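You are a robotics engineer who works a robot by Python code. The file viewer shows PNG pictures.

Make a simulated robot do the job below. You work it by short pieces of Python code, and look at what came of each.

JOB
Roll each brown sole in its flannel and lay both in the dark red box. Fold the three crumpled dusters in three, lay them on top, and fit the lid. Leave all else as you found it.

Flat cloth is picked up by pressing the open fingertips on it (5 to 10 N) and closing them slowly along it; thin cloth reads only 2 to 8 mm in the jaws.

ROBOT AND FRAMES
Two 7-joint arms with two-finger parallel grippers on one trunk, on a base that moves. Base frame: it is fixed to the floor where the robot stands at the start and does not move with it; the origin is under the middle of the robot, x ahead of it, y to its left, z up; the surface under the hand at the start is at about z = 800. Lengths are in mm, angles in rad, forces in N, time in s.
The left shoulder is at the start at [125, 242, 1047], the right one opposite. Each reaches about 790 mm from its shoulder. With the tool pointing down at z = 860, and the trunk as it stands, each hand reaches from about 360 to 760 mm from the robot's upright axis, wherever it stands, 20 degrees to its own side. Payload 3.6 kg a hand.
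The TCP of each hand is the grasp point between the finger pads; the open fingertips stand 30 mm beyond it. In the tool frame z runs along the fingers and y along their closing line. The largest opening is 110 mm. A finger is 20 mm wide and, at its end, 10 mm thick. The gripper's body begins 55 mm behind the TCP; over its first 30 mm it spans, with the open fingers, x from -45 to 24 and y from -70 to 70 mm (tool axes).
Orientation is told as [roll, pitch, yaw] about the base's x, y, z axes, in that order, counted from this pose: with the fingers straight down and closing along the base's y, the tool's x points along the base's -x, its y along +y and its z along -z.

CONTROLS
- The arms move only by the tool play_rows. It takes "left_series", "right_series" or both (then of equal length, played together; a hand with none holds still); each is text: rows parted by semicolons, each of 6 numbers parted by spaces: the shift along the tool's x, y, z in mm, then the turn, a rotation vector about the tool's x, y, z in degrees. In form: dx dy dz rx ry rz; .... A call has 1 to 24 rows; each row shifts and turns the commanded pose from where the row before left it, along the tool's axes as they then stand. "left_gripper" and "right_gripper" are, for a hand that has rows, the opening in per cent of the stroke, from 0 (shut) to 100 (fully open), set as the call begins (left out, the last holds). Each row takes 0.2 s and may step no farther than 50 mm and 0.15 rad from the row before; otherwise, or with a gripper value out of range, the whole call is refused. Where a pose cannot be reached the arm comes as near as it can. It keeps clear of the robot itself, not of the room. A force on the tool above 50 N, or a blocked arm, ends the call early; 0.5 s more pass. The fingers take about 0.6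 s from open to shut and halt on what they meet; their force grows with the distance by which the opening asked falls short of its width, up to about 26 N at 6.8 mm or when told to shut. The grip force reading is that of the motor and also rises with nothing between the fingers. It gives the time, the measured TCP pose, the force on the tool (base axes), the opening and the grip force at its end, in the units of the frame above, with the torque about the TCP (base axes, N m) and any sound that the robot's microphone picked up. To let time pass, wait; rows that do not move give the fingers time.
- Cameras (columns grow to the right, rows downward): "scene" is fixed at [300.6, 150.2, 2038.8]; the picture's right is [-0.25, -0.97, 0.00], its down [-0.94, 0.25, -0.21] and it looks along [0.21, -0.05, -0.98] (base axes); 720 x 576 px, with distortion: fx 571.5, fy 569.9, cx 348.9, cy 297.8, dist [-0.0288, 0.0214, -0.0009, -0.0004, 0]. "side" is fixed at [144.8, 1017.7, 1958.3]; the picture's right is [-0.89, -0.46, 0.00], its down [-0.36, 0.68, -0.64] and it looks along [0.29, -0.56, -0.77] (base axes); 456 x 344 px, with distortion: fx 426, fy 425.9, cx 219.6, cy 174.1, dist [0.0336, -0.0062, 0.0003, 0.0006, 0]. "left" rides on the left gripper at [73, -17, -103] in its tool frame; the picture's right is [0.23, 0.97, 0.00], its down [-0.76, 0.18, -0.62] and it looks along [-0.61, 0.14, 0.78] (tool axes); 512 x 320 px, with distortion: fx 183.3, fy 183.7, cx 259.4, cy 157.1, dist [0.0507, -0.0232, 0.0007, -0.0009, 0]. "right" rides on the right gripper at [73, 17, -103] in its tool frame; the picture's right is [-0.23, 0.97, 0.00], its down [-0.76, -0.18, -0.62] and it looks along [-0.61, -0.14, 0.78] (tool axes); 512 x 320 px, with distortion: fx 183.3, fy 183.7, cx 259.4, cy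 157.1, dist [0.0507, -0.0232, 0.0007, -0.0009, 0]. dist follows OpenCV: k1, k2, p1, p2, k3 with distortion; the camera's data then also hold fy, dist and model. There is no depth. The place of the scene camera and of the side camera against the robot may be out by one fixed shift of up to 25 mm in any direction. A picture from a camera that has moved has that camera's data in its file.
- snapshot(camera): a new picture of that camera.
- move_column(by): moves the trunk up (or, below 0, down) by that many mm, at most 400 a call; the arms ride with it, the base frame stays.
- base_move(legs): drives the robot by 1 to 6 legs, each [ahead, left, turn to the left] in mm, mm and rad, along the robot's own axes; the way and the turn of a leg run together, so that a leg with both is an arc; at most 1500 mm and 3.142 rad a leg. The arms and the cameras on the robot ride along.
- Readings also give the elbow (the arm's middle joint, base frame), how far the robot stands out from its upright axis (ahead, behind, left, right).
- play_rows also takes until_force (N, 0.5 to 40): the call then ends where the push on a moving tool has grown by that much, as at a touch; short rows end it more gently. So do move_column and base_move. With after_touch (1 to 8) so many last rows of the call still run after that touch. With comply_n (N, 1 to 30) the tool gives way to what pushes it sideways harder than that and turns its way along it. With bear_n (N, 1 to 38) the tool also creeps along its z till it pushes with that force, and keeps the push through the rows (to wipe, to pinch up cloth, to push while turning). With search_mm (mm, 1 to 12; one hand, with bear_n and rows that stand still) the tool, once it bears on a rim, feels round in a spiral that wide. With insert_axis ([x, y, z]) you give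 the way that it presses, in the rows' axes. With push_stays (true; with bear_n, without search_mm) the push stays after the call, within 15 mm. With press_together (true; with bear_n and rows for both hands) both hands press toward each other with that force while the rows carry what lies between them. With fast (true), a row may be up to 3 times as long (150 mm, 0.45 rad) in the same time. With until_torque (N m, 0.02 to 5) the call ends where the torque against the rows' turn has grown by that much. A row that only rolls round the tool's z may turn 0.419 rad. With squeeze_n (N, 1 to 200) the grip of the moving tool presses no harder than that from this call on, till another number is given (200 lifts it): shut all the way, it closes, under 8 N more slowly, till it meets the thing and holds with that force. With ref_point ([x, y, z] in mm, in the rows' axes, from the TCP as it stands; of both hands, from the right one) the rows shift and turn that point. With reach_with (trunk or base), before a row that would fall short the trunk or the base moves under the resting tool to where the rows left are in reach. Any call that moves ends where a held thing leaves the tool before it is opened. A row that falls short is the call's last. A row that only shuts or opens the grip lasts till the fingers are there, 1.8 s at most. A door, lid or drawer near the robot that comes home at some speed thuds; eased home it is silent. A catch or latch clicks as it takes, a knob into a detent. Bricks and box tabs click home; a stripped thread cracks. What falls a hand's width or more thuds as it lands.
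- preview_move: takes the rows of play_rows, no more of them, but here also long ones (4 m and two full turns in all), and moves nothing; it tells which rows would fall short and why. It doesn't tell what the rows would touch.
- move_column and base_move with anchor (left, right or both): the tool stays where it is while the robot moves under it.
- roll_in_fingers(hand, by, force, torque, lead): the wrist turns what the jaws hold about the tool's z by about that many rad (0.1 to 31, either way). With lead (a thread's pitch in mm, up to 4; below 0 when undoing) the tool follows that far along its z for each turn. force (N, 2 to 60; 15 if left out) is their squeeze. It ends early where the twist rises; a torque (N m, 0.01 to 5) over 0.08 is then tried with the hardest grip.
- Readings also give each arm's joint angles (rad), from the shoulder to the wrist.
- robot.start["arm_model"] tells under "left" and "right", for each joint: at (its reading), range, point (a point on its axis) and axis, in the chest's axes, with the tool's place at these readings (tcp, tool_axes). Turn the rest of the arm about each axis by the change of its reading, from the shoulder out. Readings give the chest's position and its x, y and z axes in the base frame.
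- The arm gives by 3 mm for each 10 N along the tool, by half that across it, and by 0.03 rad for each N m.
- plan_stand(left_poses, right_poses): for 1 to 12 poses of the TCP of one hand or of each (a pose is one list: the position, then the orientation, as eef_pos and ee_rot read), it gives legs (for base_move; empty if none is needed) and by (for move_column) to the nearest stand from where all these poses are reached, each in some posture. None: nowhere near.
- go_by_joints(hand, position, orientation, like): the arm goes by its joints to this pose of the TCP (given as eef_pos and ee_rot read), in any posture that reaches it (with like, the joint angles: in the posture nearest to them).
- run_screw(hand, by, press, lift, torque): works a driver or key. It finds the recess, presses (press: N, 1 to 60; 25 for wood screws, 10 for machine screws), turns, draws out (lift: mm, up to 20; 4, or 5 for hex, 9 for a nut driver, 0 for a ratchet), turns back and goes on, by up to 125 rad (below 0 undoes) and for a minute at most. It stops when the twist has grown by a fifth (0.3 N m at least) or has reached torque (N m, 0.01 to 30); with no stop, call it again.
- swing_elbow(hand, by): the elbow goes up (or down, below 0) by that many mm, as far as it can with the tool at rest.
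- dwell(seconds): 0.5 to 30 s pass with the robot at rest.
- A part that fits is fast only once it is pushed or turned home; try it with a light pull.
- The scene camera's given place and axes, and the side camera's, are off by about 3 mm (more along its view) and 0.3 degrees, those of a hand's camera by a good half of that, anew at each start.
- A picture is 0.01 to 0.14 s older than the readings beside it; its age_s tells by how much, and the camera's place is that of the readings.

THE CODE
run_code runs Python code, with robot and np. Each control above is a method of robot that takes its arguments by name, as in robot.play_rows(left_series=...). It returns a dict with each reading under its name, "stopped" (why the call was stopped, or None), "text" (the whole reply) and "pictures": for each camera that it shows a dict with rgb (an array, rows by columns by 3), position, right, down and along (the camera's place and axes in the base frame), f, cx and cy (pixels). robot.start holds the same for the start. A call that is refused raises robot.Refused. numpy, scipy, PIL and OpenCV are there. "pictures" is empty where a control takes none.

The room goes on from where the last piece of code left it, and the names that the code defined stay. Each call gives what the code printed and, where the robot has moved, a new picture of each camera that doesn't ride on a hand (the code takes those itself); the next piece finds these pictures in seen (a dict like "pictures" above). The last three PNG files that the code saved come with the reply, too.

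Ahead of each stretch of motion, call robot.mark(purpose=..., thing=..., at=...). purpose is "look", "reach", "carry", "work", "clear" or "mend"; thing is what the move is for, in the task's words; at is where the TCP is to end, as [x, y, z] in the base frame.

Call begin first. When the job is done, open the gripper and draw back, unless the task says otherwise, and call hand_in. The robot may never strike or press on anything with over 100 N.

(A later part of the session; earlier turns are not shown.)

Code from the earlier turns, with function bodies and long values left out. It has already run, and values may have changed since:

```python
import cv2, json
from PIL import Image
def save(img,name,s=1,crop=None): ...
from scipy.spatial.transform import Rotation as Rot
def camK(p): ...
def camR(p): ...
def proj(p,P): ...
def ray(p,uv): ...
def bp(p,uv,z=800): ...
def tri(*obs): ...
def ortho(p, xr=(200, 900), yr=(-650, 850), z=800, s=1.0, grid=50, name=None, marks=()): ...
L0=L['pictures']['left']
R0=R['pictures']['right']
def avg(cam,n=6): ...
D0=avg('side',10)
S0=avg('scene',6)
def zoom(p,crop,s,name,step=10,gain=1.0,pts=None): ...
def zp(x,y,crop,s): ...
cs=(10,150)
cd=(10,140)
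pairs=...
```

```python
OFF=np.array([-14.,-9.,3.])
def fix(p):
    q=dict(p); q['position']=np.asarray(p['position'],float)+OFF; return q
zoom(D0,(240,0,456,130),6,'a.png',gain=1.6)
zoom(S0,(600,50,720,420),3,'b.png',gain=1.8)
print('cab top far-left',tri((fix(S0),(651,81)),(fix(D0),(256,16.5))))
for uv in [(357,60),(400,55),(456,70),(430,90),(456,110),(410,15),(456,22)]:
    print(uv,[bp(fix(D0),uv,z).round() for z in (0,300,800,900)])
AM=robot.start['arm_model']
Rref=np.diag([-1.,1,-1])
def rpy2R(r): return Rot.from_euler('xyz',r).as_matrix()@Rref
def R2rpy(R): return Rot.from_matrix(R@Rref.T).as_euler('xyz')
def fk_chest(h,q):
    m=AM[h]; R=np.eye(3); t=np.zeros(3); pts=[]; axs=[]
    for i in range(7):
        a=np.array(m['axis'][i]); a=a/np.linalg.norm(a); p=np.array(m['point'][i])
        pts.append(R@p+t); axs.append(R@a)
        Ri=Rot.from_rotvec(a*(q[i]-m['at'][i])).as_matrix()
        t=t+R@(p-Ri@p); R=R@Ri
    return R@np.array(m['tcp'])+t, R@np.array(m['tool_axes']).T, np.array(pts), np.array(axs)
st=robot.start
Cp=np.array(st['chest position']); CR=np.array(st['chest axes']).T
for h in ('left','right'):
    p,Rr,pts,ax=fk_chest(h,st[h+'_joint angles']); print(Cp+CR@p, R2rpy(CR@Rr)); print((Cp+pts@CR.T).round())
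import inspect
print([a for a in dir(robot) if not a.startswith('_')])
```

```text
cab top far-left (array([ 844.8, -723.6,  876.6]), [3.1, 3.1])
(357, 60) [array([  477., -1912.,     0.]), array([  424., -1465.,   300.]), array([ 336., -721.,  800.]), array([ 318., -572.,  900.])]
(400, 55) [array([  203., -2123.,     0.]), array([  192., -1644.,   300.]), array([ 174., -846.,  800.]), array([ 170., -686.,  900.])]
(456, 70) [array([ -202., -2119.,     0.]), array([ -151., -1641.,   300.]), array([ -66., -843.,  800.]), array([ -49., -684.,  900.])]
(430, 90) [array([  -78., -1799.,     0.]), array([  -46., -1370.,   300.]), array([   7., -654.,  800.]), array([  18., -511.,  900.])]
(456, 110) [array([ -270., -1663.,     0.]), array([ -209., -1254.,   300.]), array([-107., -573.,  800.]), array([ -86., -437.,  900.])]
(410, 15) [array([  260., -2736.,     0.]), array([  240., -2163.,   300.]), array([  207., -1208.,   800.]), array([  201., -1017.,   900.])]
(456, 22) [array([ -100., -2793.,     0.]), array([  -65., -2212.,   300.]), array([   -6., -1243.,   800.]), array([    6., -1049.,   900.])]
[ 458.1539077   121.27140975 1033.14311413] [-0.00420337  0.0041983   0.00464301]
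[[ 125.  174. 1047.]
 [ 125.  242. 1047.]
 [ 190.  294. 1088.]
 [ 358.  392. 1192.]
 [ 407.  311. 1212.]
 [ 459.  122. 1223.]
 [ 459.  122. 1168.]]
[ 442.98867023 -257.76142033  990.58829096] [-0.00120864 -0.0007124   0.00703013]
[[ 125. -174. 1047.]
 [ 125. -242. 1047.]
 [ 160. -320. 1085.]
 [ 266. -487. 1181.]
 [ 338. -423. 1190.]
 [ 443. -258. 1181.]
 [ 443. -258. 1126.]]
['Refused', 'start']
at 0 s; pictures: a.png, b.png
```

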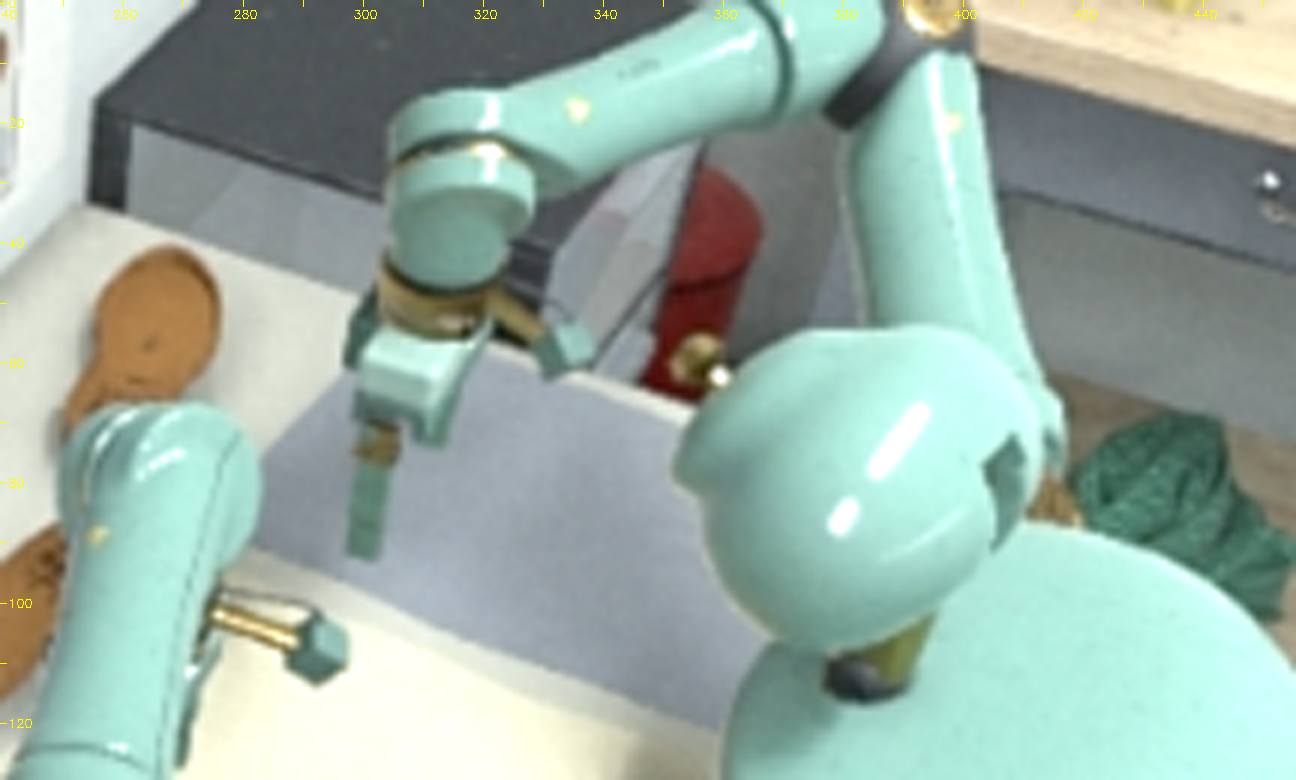

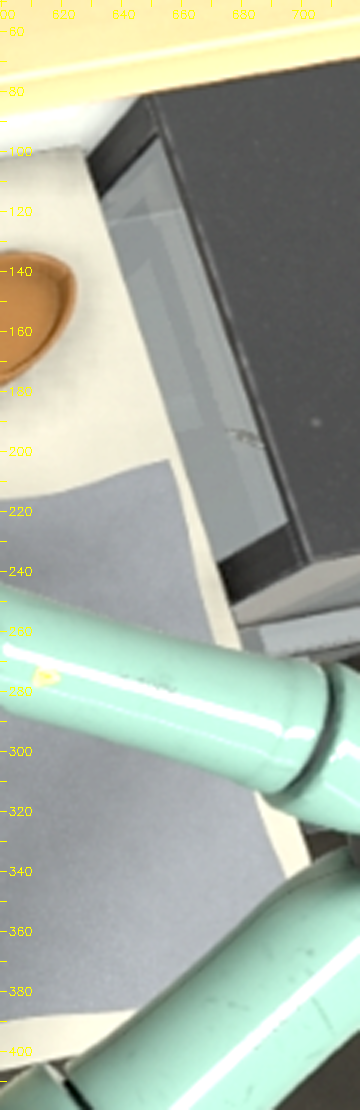

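```python
from scipy.interpolate import PchipInterpolator, CubicSpline
from scipy.spatial.transform import Slerp
last=dict(robot.start)
def upd(r):
    for k,v in r.items():
        if k not in('pictures','text'): last[k]=v
    return r
def pose(h): return np.array(last[h+'_eef_pos'],float), rpy2R(last[h+'_ee_rot'])
def O(yaw=0,tilt=0,tdir=0):
    """fingers down, turned by yaw (deg); then fingers tilted by tilt deg so that they point toward heading tdir (deg)"""
    R=Rot.from_euler('z',yaw,degrees=True).as_matrix()@Rref
    a=np.radians(tdir); ax=np.array([np.sin(a),-np.cos(a),0])
    return Rot.from_rotvec(ax*np.radians(tilt)).as_matrix()@R
def tip(p,R,d=30): return np.asarray(p,float)-R[:,2]*d,R   # TCP pose for a fingertip place
def brief(r):
    s='t=%.1f stopped=%s'%(r.get('time',-1),r.get('stopped'))
    for h in('left','right'):
        if h+'_eef_pos' in r:
            s+='\n %s p=%s rpy=%s F=%s w=%s g=%s q=%s'%(h[0],r[h+'_eef_pos'],np.degrees(r[h+'_ee_rot']).round(1).tolist(),r[h+'_ft_force'],r[h+'_width'],r[h+'_grip_force'],np.round(r[h+'_joint angles'],2).tolist())
    for k in r:
        if 'sound' in k or 'heard' in k: s+='\n %s: %s'%(k,r[k])
    print(s)
def plan(W,step=40,ang=0.13,n=None,ease=True,start=None):
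    """W: {hand:[(p,R),...]} equal counts; smooth path through the waypoints -> {hand:[(p,R)]}"""
    hs=list(W); P={};Q={}
    for h in hs:
        w=[start[h] if start else pose(h)]+list(W[h]); P[h]=np.array([a for a,b in w],float); Q[h]=Rot.from_matrix(np.array([b for a,b in w]))
    d=np.max([np.maximum(np.linalg.norm(np.diff(P[h],axis=0),axis=1)/step,(Q[h][:-1].inv()*Q[h][1:]).magnitude()/ang) for h in hs],0)
    t=np.r_[0,np.cumsum(np.maximum(d,1e-3))]
    f={h:(PchipInterpolator(t,P[h]) if len(t)>2 else (lambda s,h=h:P[h][0]+np.outer(np.asarray(s)/t[-1],P[h][1]-P[h][0]))) for h in hs}
    g={h:Slerp(t,Q[h]) for h in hs}
    s=np.linspace(0,t[-1],400)
    dd=np.max([np.maximum(np.linalg.norm(np.diff(f[h](s),axis=0),axis=1)/step,(g[h](s[:-1]).inv()*g[h](s[1:])).magnitude()/ang) for h in hs],0)
    c=np.r_[0,np.cumsum(dd+1e-9)]
    N=n or max(1,int(np.ceil(c[-1]+(1 if ease and c[-1]>1.5 else 0))))
    w=np.ones(N)
    if ease and N>=3: w[0]=0.55; w[-1]=0.45
    u=np.cumsum(w)/w.sum()*c[-1]; sk=np.clip(np.interp(u,c,s),0,t[-1]); sk[-1]=t[-1]
    return {h:list(zip(f[h](sk),g[h](sk).as_matrix())) for h in hs}
def rows(p0,R0,seq):
    out=[]
    for p,R in seq:
        d=R0.T@(p-p0); rv=Rot.from_matrix(R0.T@R).as_rotvec(degrees=True)
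        out.append(' '.join('%.2f'%v for v in np.r_[d,rv])); p0,R0=p,R
    return out
def mkrows(PL): return {h:rows(*pose(h),PL[h]) for h in PL}
def prev(W,**k):
    PL=plan(W,**k); n=len(next(iter(PL.values())))
    if n>24: PL=plan(W,**{**k,'n':24})
    r=robot.preview_move(**{h+'_series':'; '.join(v) for h,v in mkrows(PL).items()})
    print(n,'rows:',r['text']); return r
def play(PL,lg=None,rg=None,show=True,**kw):
    RW=mkrows(PL); n=len(next(iter(RW.values()))); k=int(np.ceil(n/24)); b=np.linspace(0,n,k+1).round().astype(int)
    for i in range(k):
        a={h+'_series':'; '.join(v[b[i]:b[i+1]]) for h,v in RW.items()}
        if lg is not None and 'left' in RW: a['left_gripper']=float(np.clip(lg/1.1,0,100))
        if rg is not None and 'right' in RW: a['right_gripper']=float(np.clip(rg/1.1,0,100))
        r=upd(robot.play_rows(**a,**kw))
        if r['stopped']: break
    if show: brief(r)
    return r
def go(left=None,right=None,lg=None,rg=None,step=40,ang=0.13,n=None,ease=True,show=True,**kw):
    W={}
    if left is not None: W['left']=left
    if right is not None: W['right']=right
    return play(plan(W,step,ang,n,ease),lg,rg,show,**kw)
def still(hs,n=3,lg=None,rg=None,show=True,**kw):
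    return play({h:[pose(h)]*n for h in hs},lg,rg,show,**kw)
def snap(c):
    p=robot.snapshot(camera=c)['pictures'][c]
    return fix(p) if c in('scene','side') else p
Sf=fix(S0); Df=fix(D0)
ortho(Sf,xr=(580,820),yr=(-680,-40),z=825,s=2.2,grid=20,name='a.png')
ortho(Sf,xr=(170,680),yr=(-700,40),z=800,s=1.8,grid=50,name='b.png');
```

```text
at 0 s; pictures: a.png, b.png
```

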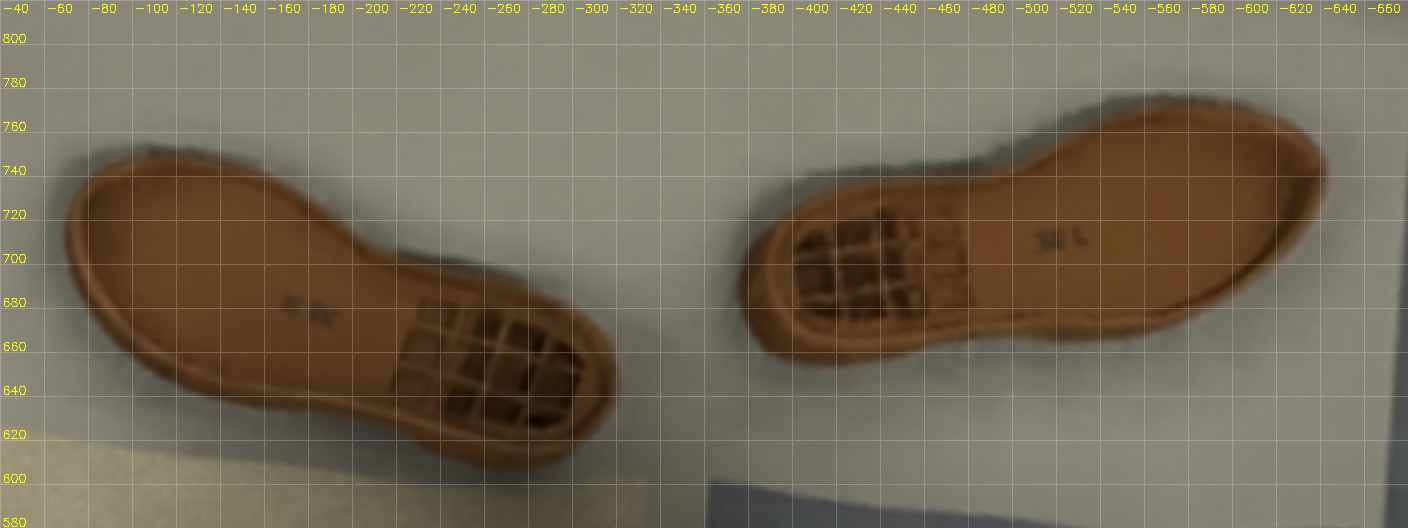

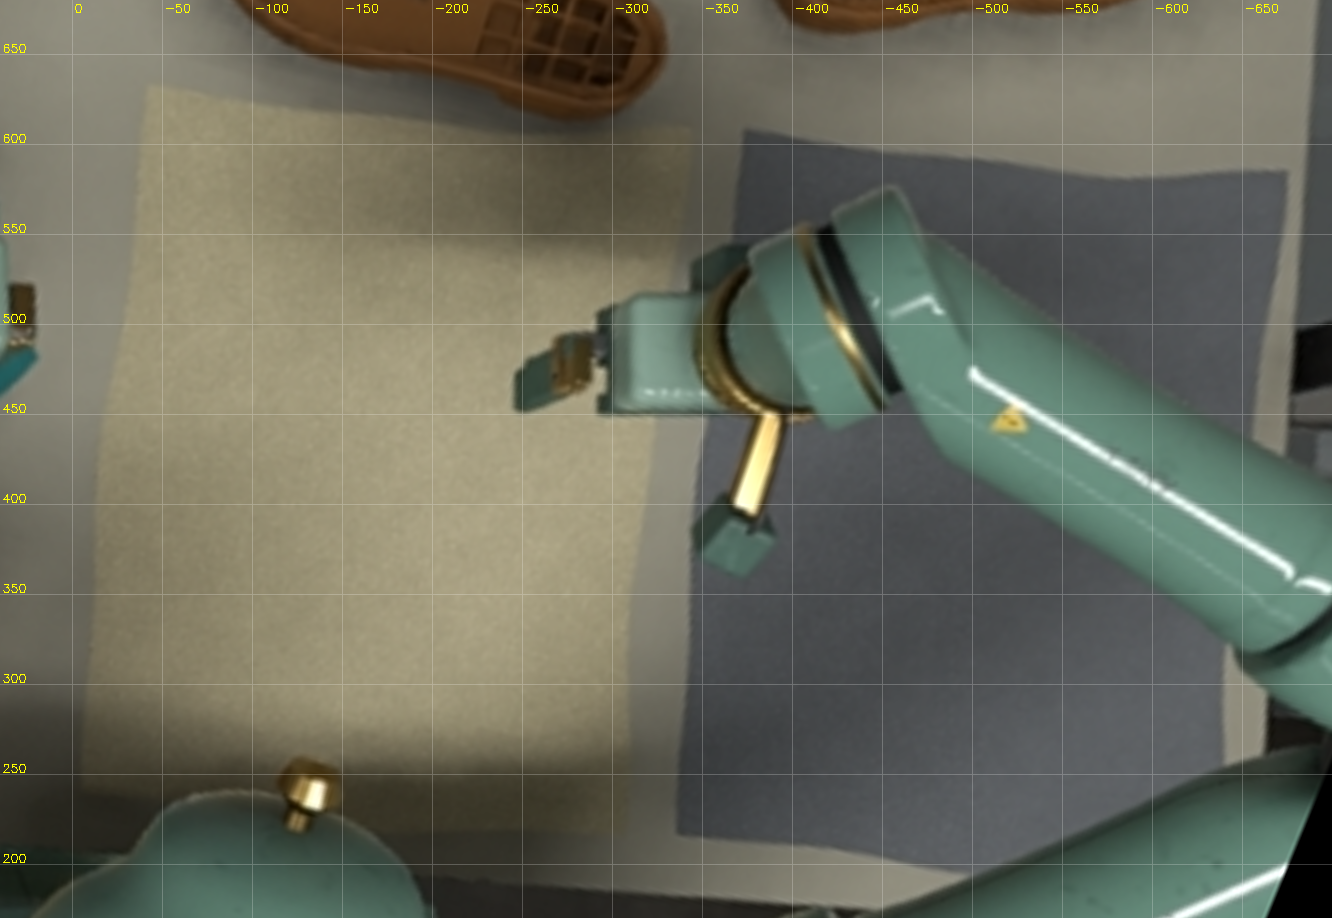

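```python
def longprev(W):
    a={h+'_series':'; '.join(rows(*pose(h),W[h])) for h in W}
    r=robot.preview_move(**a); print(r['text']); return r
r=longprev({'right':[(np.array([666,-215,900.]),O(-106)),(np.array([666,-215,834.]),O(-106)),(np.array([380,-192,880.]),O(-95)),(np.array([380,-192,836.]),O(-95))]})
print(r)
for x in (300,330,360,690,720):
    print(x); longprev({'left':[(np.array([430,90,900.]),O(-90)),(np.array([x,90,830.]),O(-90))],'right':[(np.array([430,-90,900.]),O(-90)),(np.array([x,-90,830.]),O(-90))]})
```

```text
every row is in reach
{'stopped': None, 'text': 'every row is in reach', 'every row is in reach': '', 'pictures': {}}
300
left hand would fall short: row 2 (row 2: joint 4 at its end (1 is at the shoulder); short by 13.0 mm and 0.0 rad; the last pose is in reach with the trunk moved by 50.0 mm; with reach_with the robot looks for a place from which the rows are in reach)
right hand would fall short: row 2 (row 2: joint 4 at its end (1 is at the shoulder); short by 13.0 mm and 0.0 rad; the last pose is in reach with the trunk moved by 50.0 mm; with reach_with the robot looks for a place from which the rows are in reach)
330
every row is in reach
360
every row is in reach
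690
every row is in reach
720
left hand would fall short: row 2 (row 2: the arm is stretched; short by 12.0 mm and 0.0 rad; the last pose is in reach with the trunk moved by -50.0 mm; with reach_with the robot looks for a place from which the rows are in reach)
right hand would fall short: row 2 (row 2: the arm is stretched; short by 12.0 mm and 0.0 rad; the last pose is in reach with the trunk moved by -150.0 mm; with reach_with the robot looks for a place from which the rows are in reach)
at 0 s; pictures: scene, side
```

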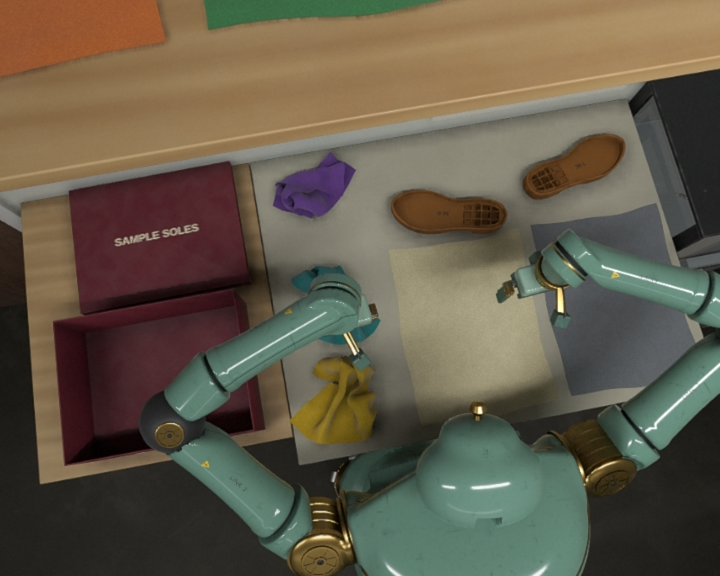

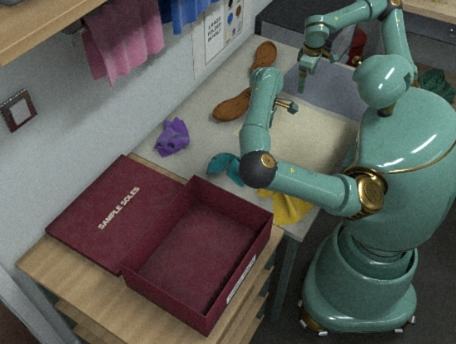

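```python
robot.mark(purpose='reach',thing='brown sole (first)',at=[666,-215,834])
r=go(right=[(np.array([640,-220,945.]),O(-100)),(np.array([666,-215,895.]),O(-106))],step=45,ang=0.145)
R1=snap('right'); save(R1['rgb'],'a.png',2)
ortho(R1,xr=(560,800),yr=(-380,-40),z=825,s=3,grid=20,name='b.png');
```

```text
t=4.0 stopped=None
 l p=[459.1, 121.1, 1032.1] rpy=[-0.2, 0.4, 0.3] F=[0.0, -0.2, 0.0] w=110.0 g=0.0 q=[2.44, 0.59, -1.67, 1.9, 2.75, -1.99, 1.96]
 r p=[665.6, -214.9, 895.7] rpy=[0.1, 0.1, -106.0] F=[0.0, -0.1, -0.1] w=110.0 g=0.0 q=[2.13, 0.45, -1.96, 1.1, -1.77, 1.74, -1.24]
at 4 s; pictures: scene, side, a.png, b.png
```

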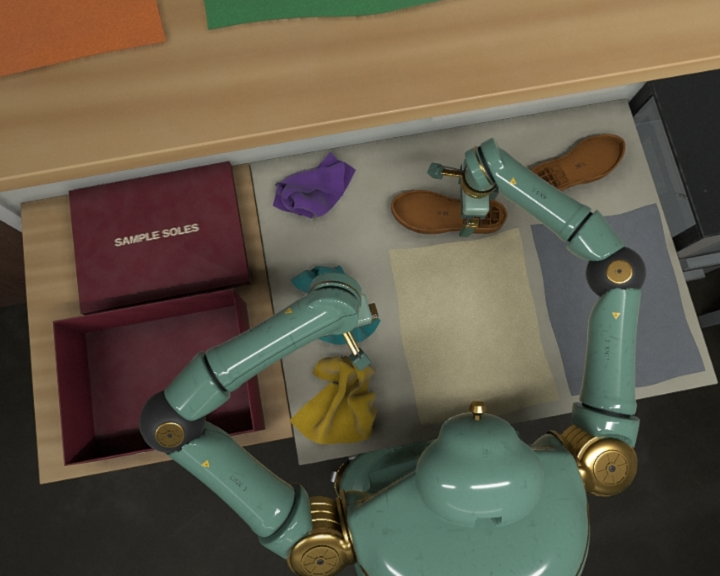

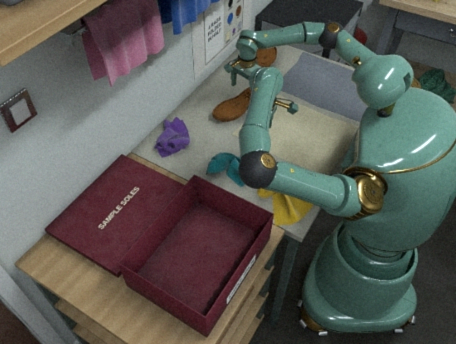

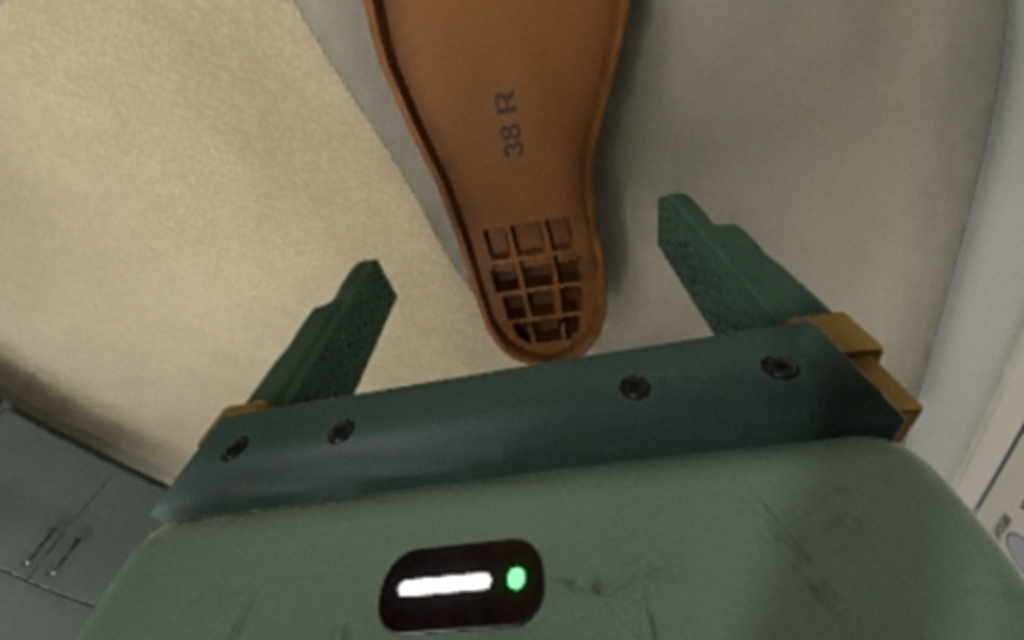

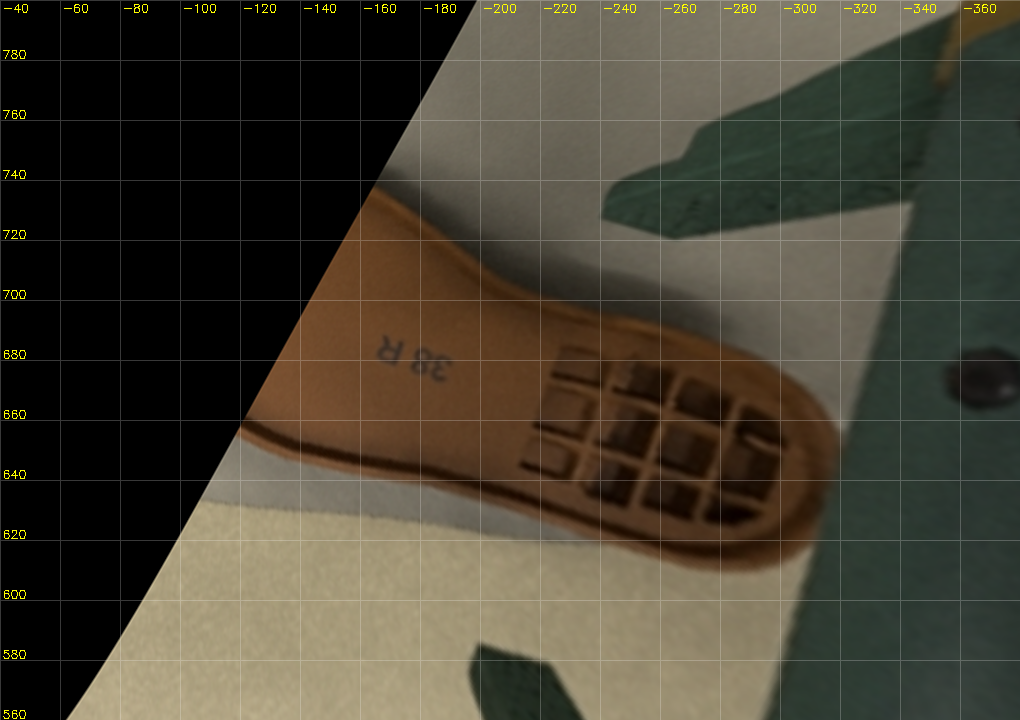

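```python
r=go(right=[(np.array([666,-214,838.]),O(-106))],rg=92,step=25)
r=still(['right'],n=3,rg=0,squeeze_n=18)
R2=snap('right'); save(R2['rgb'],'a.png',2)
```

```text
t=5.2 stopped=None
 l p=[459.3, 121.1, 1032.1] rpy=[-0.2, 0.4, 0.3] F=[0.1, 0.1, -0.2] w=110.0 g=0.0 q=[2.44, 0.59, -1.67, 1.9, 2.75, -1.99, 1.96]
 r p=[666.1, -214.5, 837.9] rpy=[-0.1, -0.4, -105.9] F=[0.0, 0.0, 0.1] w=92.0 g=0.1 q=[2.03, 0.44, -1.95, 1.1, -1.79, 1.63, -1.18]
t=6.3 stopped=None
 l p=[459.0, 121.0, 1032.2] rpy=[-0.2, 0.4, 0.3] F=[0.1, -0.1, -0.1] w=110.0 g=0.0 q=[2.44, 0.59, -1.67, 1.9, 2.75, -1.99, 1.96]
 r p=[666.1, -214.4, 838.6] rpy=[0.1, -0.4, -106.0] F=[0.6, -1.2, 2.3] w=74.0 g=14.2 q=[2.03, 0.44, -1.95, 1.1, -1.79, 1.63, -1.18]
at 6 s; pictures: scene, side, a.png
```

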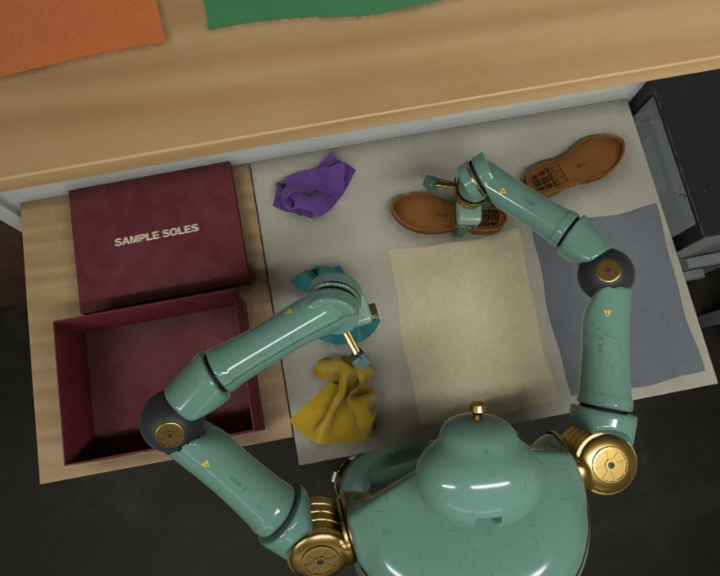

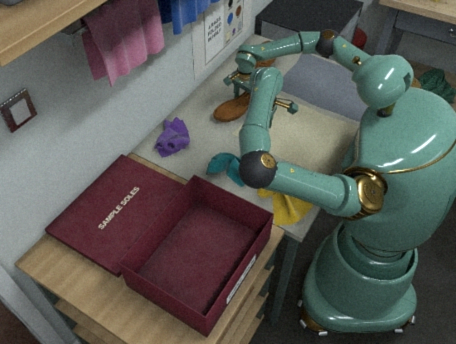

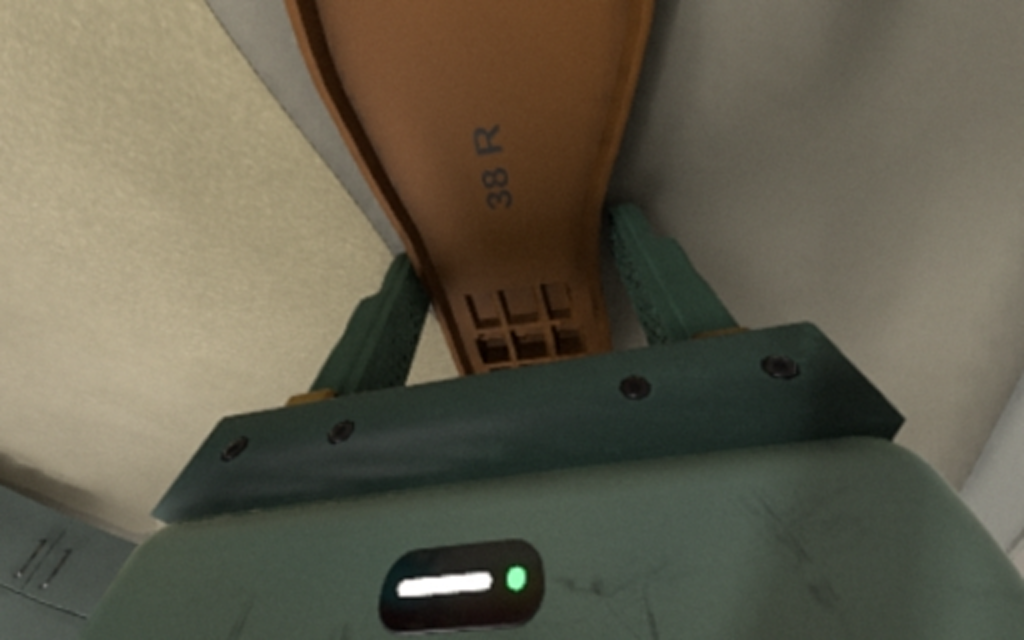

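```python
robot.mark(purpose='carry',thing='brown sole onto its flannel',at=[379,-191,840])
r=go(right=[(np.array([655,-213,880.]),O(-106)),(np.array([520,-202,895.]),O(-100)),(np.array([390,-192,875.]),O(-95)),(np.array([379,-191,856.]),O(-95))],step=42,squeeze_n=26)
S=snap('scene'); R3=snap('right'); save(R3['rgb'],'a.png',2)
ortho(S,xr=(170,680),yr=(-400,60),z=830,s=2,grid=50,name='b.png');
```

```text
t=8.7 stopped=None
 l p=[459.1, 120.9, 1032.2] rpy=[-0.2, 0.4, 0.3] F=[-0.2, 0.1, -0.2] w=110.0 g=0.0 q=[2.44, 0.59, -1.67, 1.9, 2.75, -1.99, 1.96]
 r p=[378.8, -190.9, 856.5] rpy=[-0.2, 0.3, -95.1] F=[0.3, -0.1, -2.4] w=70.0 g=22.5 q=[2.22, 0.9, -1.96, 2.45, -1.98, 1.59, -0.45]
at 9 s; pictures: scene, side, a.png, b.png
```

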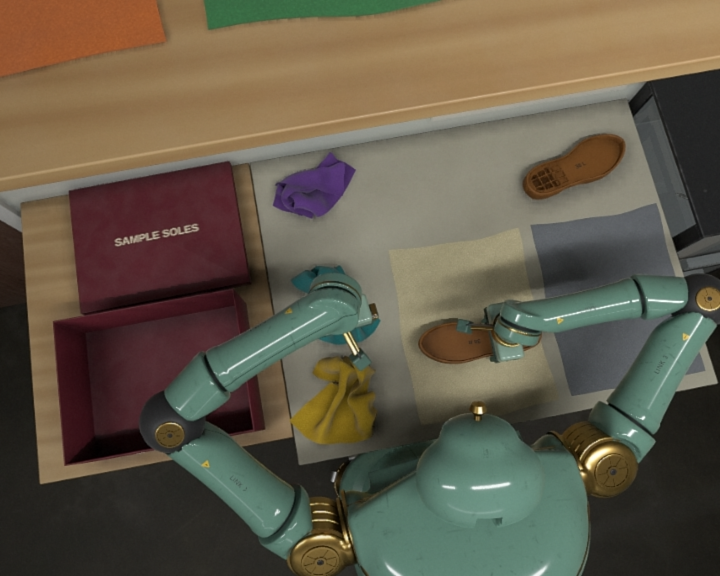

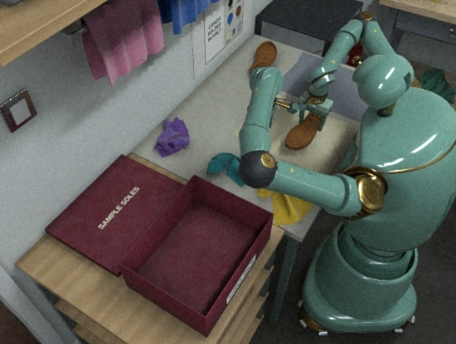

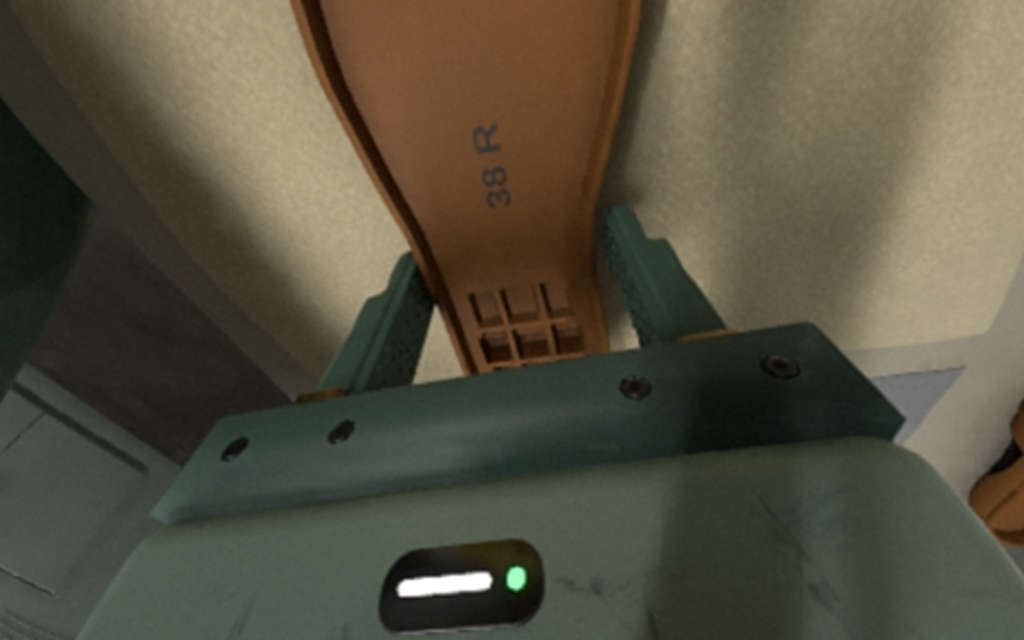

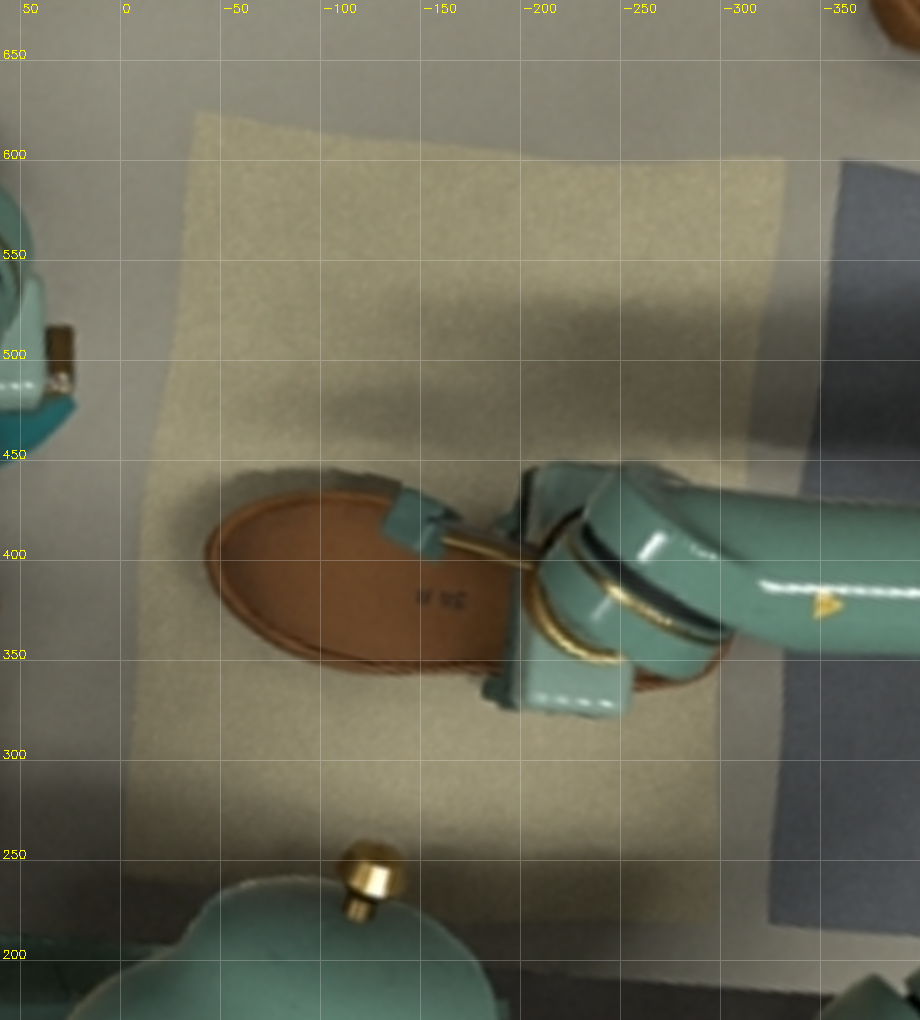

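```python
r=go(right=[(np.array([379,-187,837.]),O(-95))],step=10,until_force=4)
robot.mark(purpose='clear',thing='brown sole',at=[379,-187,900])
r=still(['right'],n=2,rg=92,show=False)
r=go(right=[(np.array([379,-187,905.]),O(-95))],step=35)
S=snap('scene'); R3=snap('right'); save(R3['rgb'],'a.png',2)
ortho(S,xr=(170,680),yr=(-400,60),z=810,s=2,grid=50,name='b.png');
```

```text
t=10.2 stopped=stopped in row 3 (right hand): the force on the tool changed by as much as was asked; the commanded pose now lies on the row's line, as far along as the tool got
 l p=[459.0, 121.0, 1032.2] rpy=[-0.2, 0.4, 0.3] F=[0.0, -0.1, -0.2] w=110.0 g=0.0 q=[2.43, 0.59, -1.67, 1.9, 2.75, -1.99, 1.96]
 r p=[378.4, -188.1, 841.3] rpy=[0.1, 0.1, -95.2] F=[0.0, 0.4, -1.3] w=70.0 g=22.6 q=[2.18, 0.88, -1.98, 2.45, -2.03, 1.57, -0.42]
t=12.0 stopped=None
 l p=[459.1, 121.0, 1032.1] rpy=[-0.2, 0.4, 0.3] F=[0.0, 0.2, -0.1] w=110.0 g=0.0 q=[2.43, 0.59, -1.67, 1.9, 2.75, -1.99, 1.96]
 r p=[378.3, -187.1, 904.5] rpy=[0.1, 0.2, -94.7] F=[0.0, 0.0, 0.0] w=92.0 g=0.0 q=[2.33, 0.9, -1.86, 2.44, -1.84, 1.69, -0.52]
at 12 s; pictures: scene, side, a.png, b.png
```

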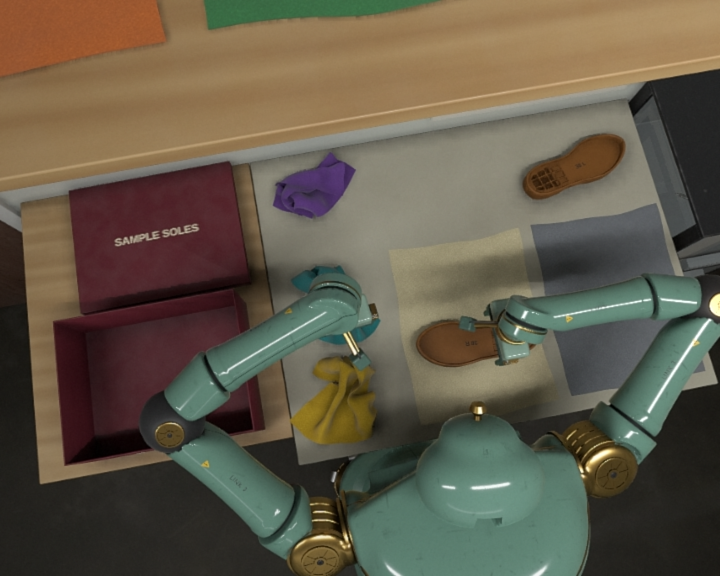

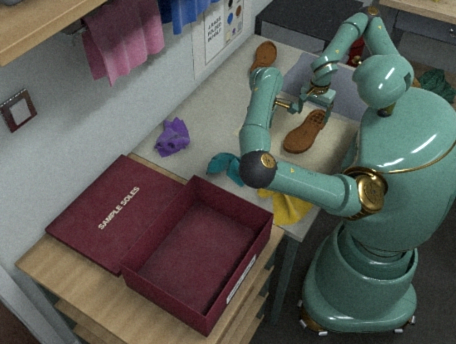

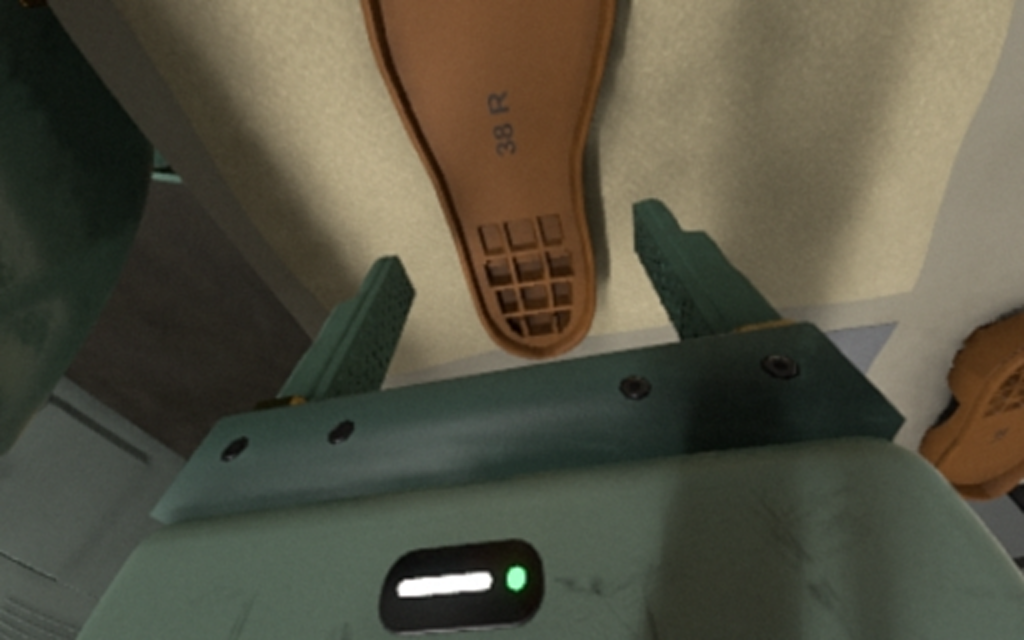

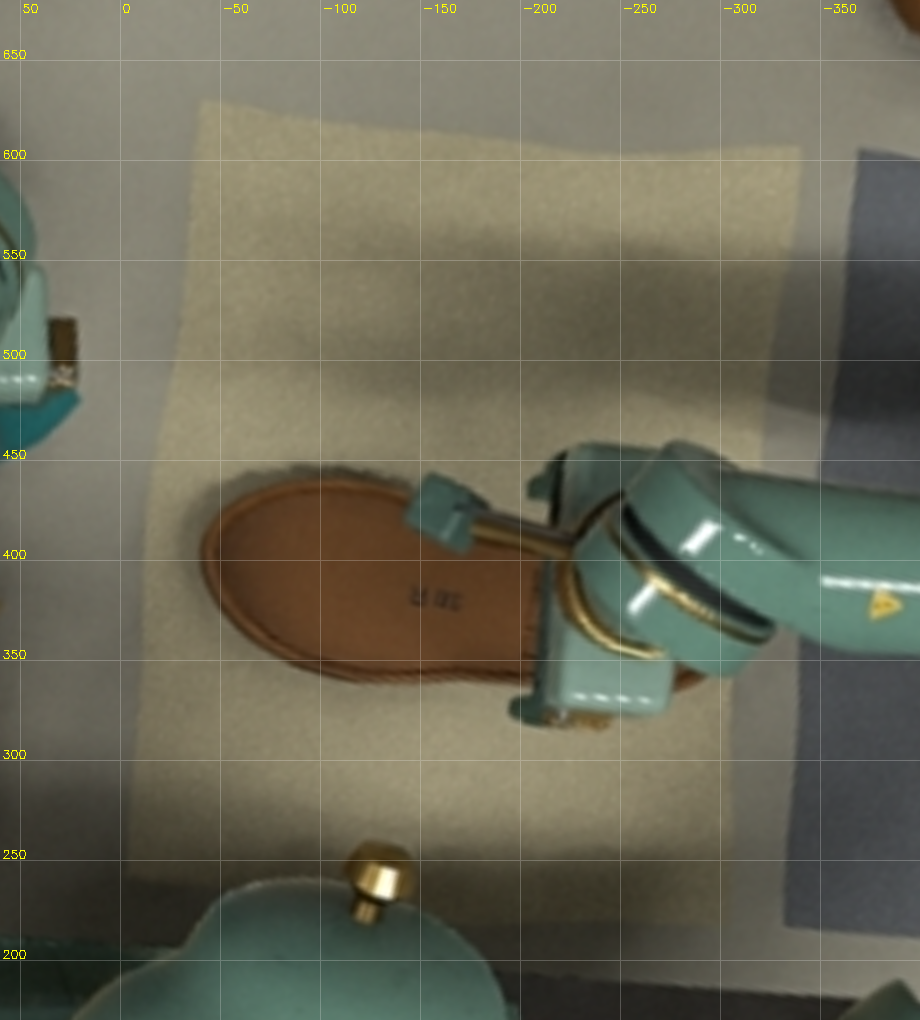

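```python
def base_to(x,y,th,show=True,**kw):
    x0,y0,t0=last['robot x, y, heading']; dt=th-t0
    a=t0+dt/2; d=np.array([x-x0,y-y0]); k=(dt/2)/np.sin(dt/2) if abs(dt)>1e-4 else 1
    leg=[float(k*(np.cos(a)*d[0]+np.sin(a)*d[1])),float(k*(-np.sin(a)*d[0]+np.cos(a)*d[1])),float(dt)]
    r=upd(robot.base_move(legs=[leg],**kw))
    if show: brief(r); print(' base',r['robot x, y, heading'])
    return r
class Fr:
    def __init__(s,o,deg): s.o=np.array([o[0],o[1],0.]); s.deg=deg; a=np.radians(deg); s.u=np.array([np.cos(a),np.sin(a),0]); s.v=np.array([-np.sin(a),np.cos(a),0])
    def __call__(s,u,v,z): return s.o+u*s.u+v*s.v+np.array([0,0,z])
    def inv(s,p): p=np.asarray(p,float); return np.stack([(p-s.o)@s.u,(p-s.o)@s.v,p[...,2]],-1).round(1)
FA=Fr((227.5,-156.5),-5)
robot.mark(purpose='reach',thing='near edge of the beige flannel',at=FA(20,-105,830).tolist())
r=base_to(-91,-129,np.radians(-5))
W=dict(left=[(FA(60,105,930),O(-75)),(FA(22,105,868),O(-95))],right=[(FA(40,-140,895),O(-95)),(FA(22,-105,868),O(-95))])
prev(W,step=45,ang=0.145)
```

```text
t=14.0 stopped=None
 l p=[378.9, -47.8, 1032.1] rpy=[-0.2, 0.4, -4.6] F=[0.1, 0.0, 0.1] w=110.0 g=0.0 q=[2.43, 0.59, -1.67, 1.9, 2.75, -1.99, 1.96]
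 r p=[272.5, -347.0, 904.4] rpy=[0.1, -0.2, -99.7] F=[0.1, 0.4, 0.0] w=92.0 g=0.0 q=[2.32, 0.89, -1.86, 2.43, -1.85, 1.69, -0.52]
 base [-87.2, -129.1, -0.084]
12 rows: every row is in reach
at 14 s; pictures: scene, side
```

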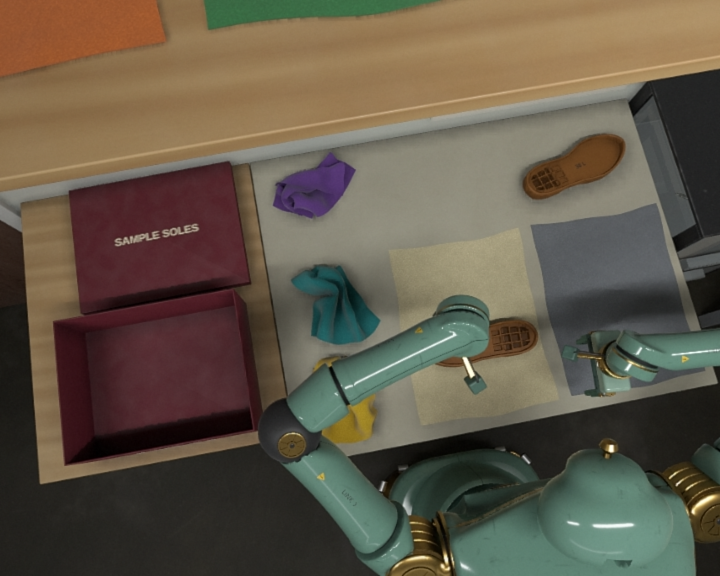

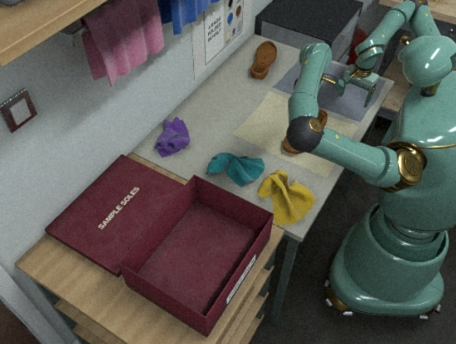

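```python
Sbox=avg('scene',6); Sbox=fix(Sbox); Dbox=fix(avg('side',6))
r=go(**W,lg=30,rg=30,step=45,ang=0.145)
def both(xr,yr,z=801,s=3,grid=20,name='b.png',raw='a.png',marks=()):
    global PL_,PR_
    PL_=snap('left'); PR_=snap('right')
    if raw: save(np.vstack([PL_['rgb'],PR_['rgb']]),raw,2)
    a=ortho(PL_,xr=xr,yr=yr,z=z,s=s,grid=grid,marks=marks); b=ortho(PR_,xr=xr,yr=yr,z=z,s=s,grid=grid,marks=marks)
    Image.fromarray(np.vstack([a,b]) if a.shape[1]>a.shape[0] else np.hstack([a,b])).save(name)
both((170,340),(-380,40))
```

```text
t=17.5 stopped=None
 l p=[258.5, -53.4, 868.5] rpy=[-0.2, 0.0, -95.2] F=[0.1, 0.1, 0.1] w=30.0 g=0.0 q=[1.77, 0.57, -1.43, 2.47, 2.3, -2.09, 1.03]
 r p=[240.3, -263.3, 867.7] rpy=[-0.2, 0.0, -95.0] F=[0.2, 0.2, 0.1] w=30.0 g=0.2 q=[2.16, 0.56, -1.8, 2.47, -1.93, 1.59, -0.17]
at 18 s; pictures: scene, side, a.png, b.png
```

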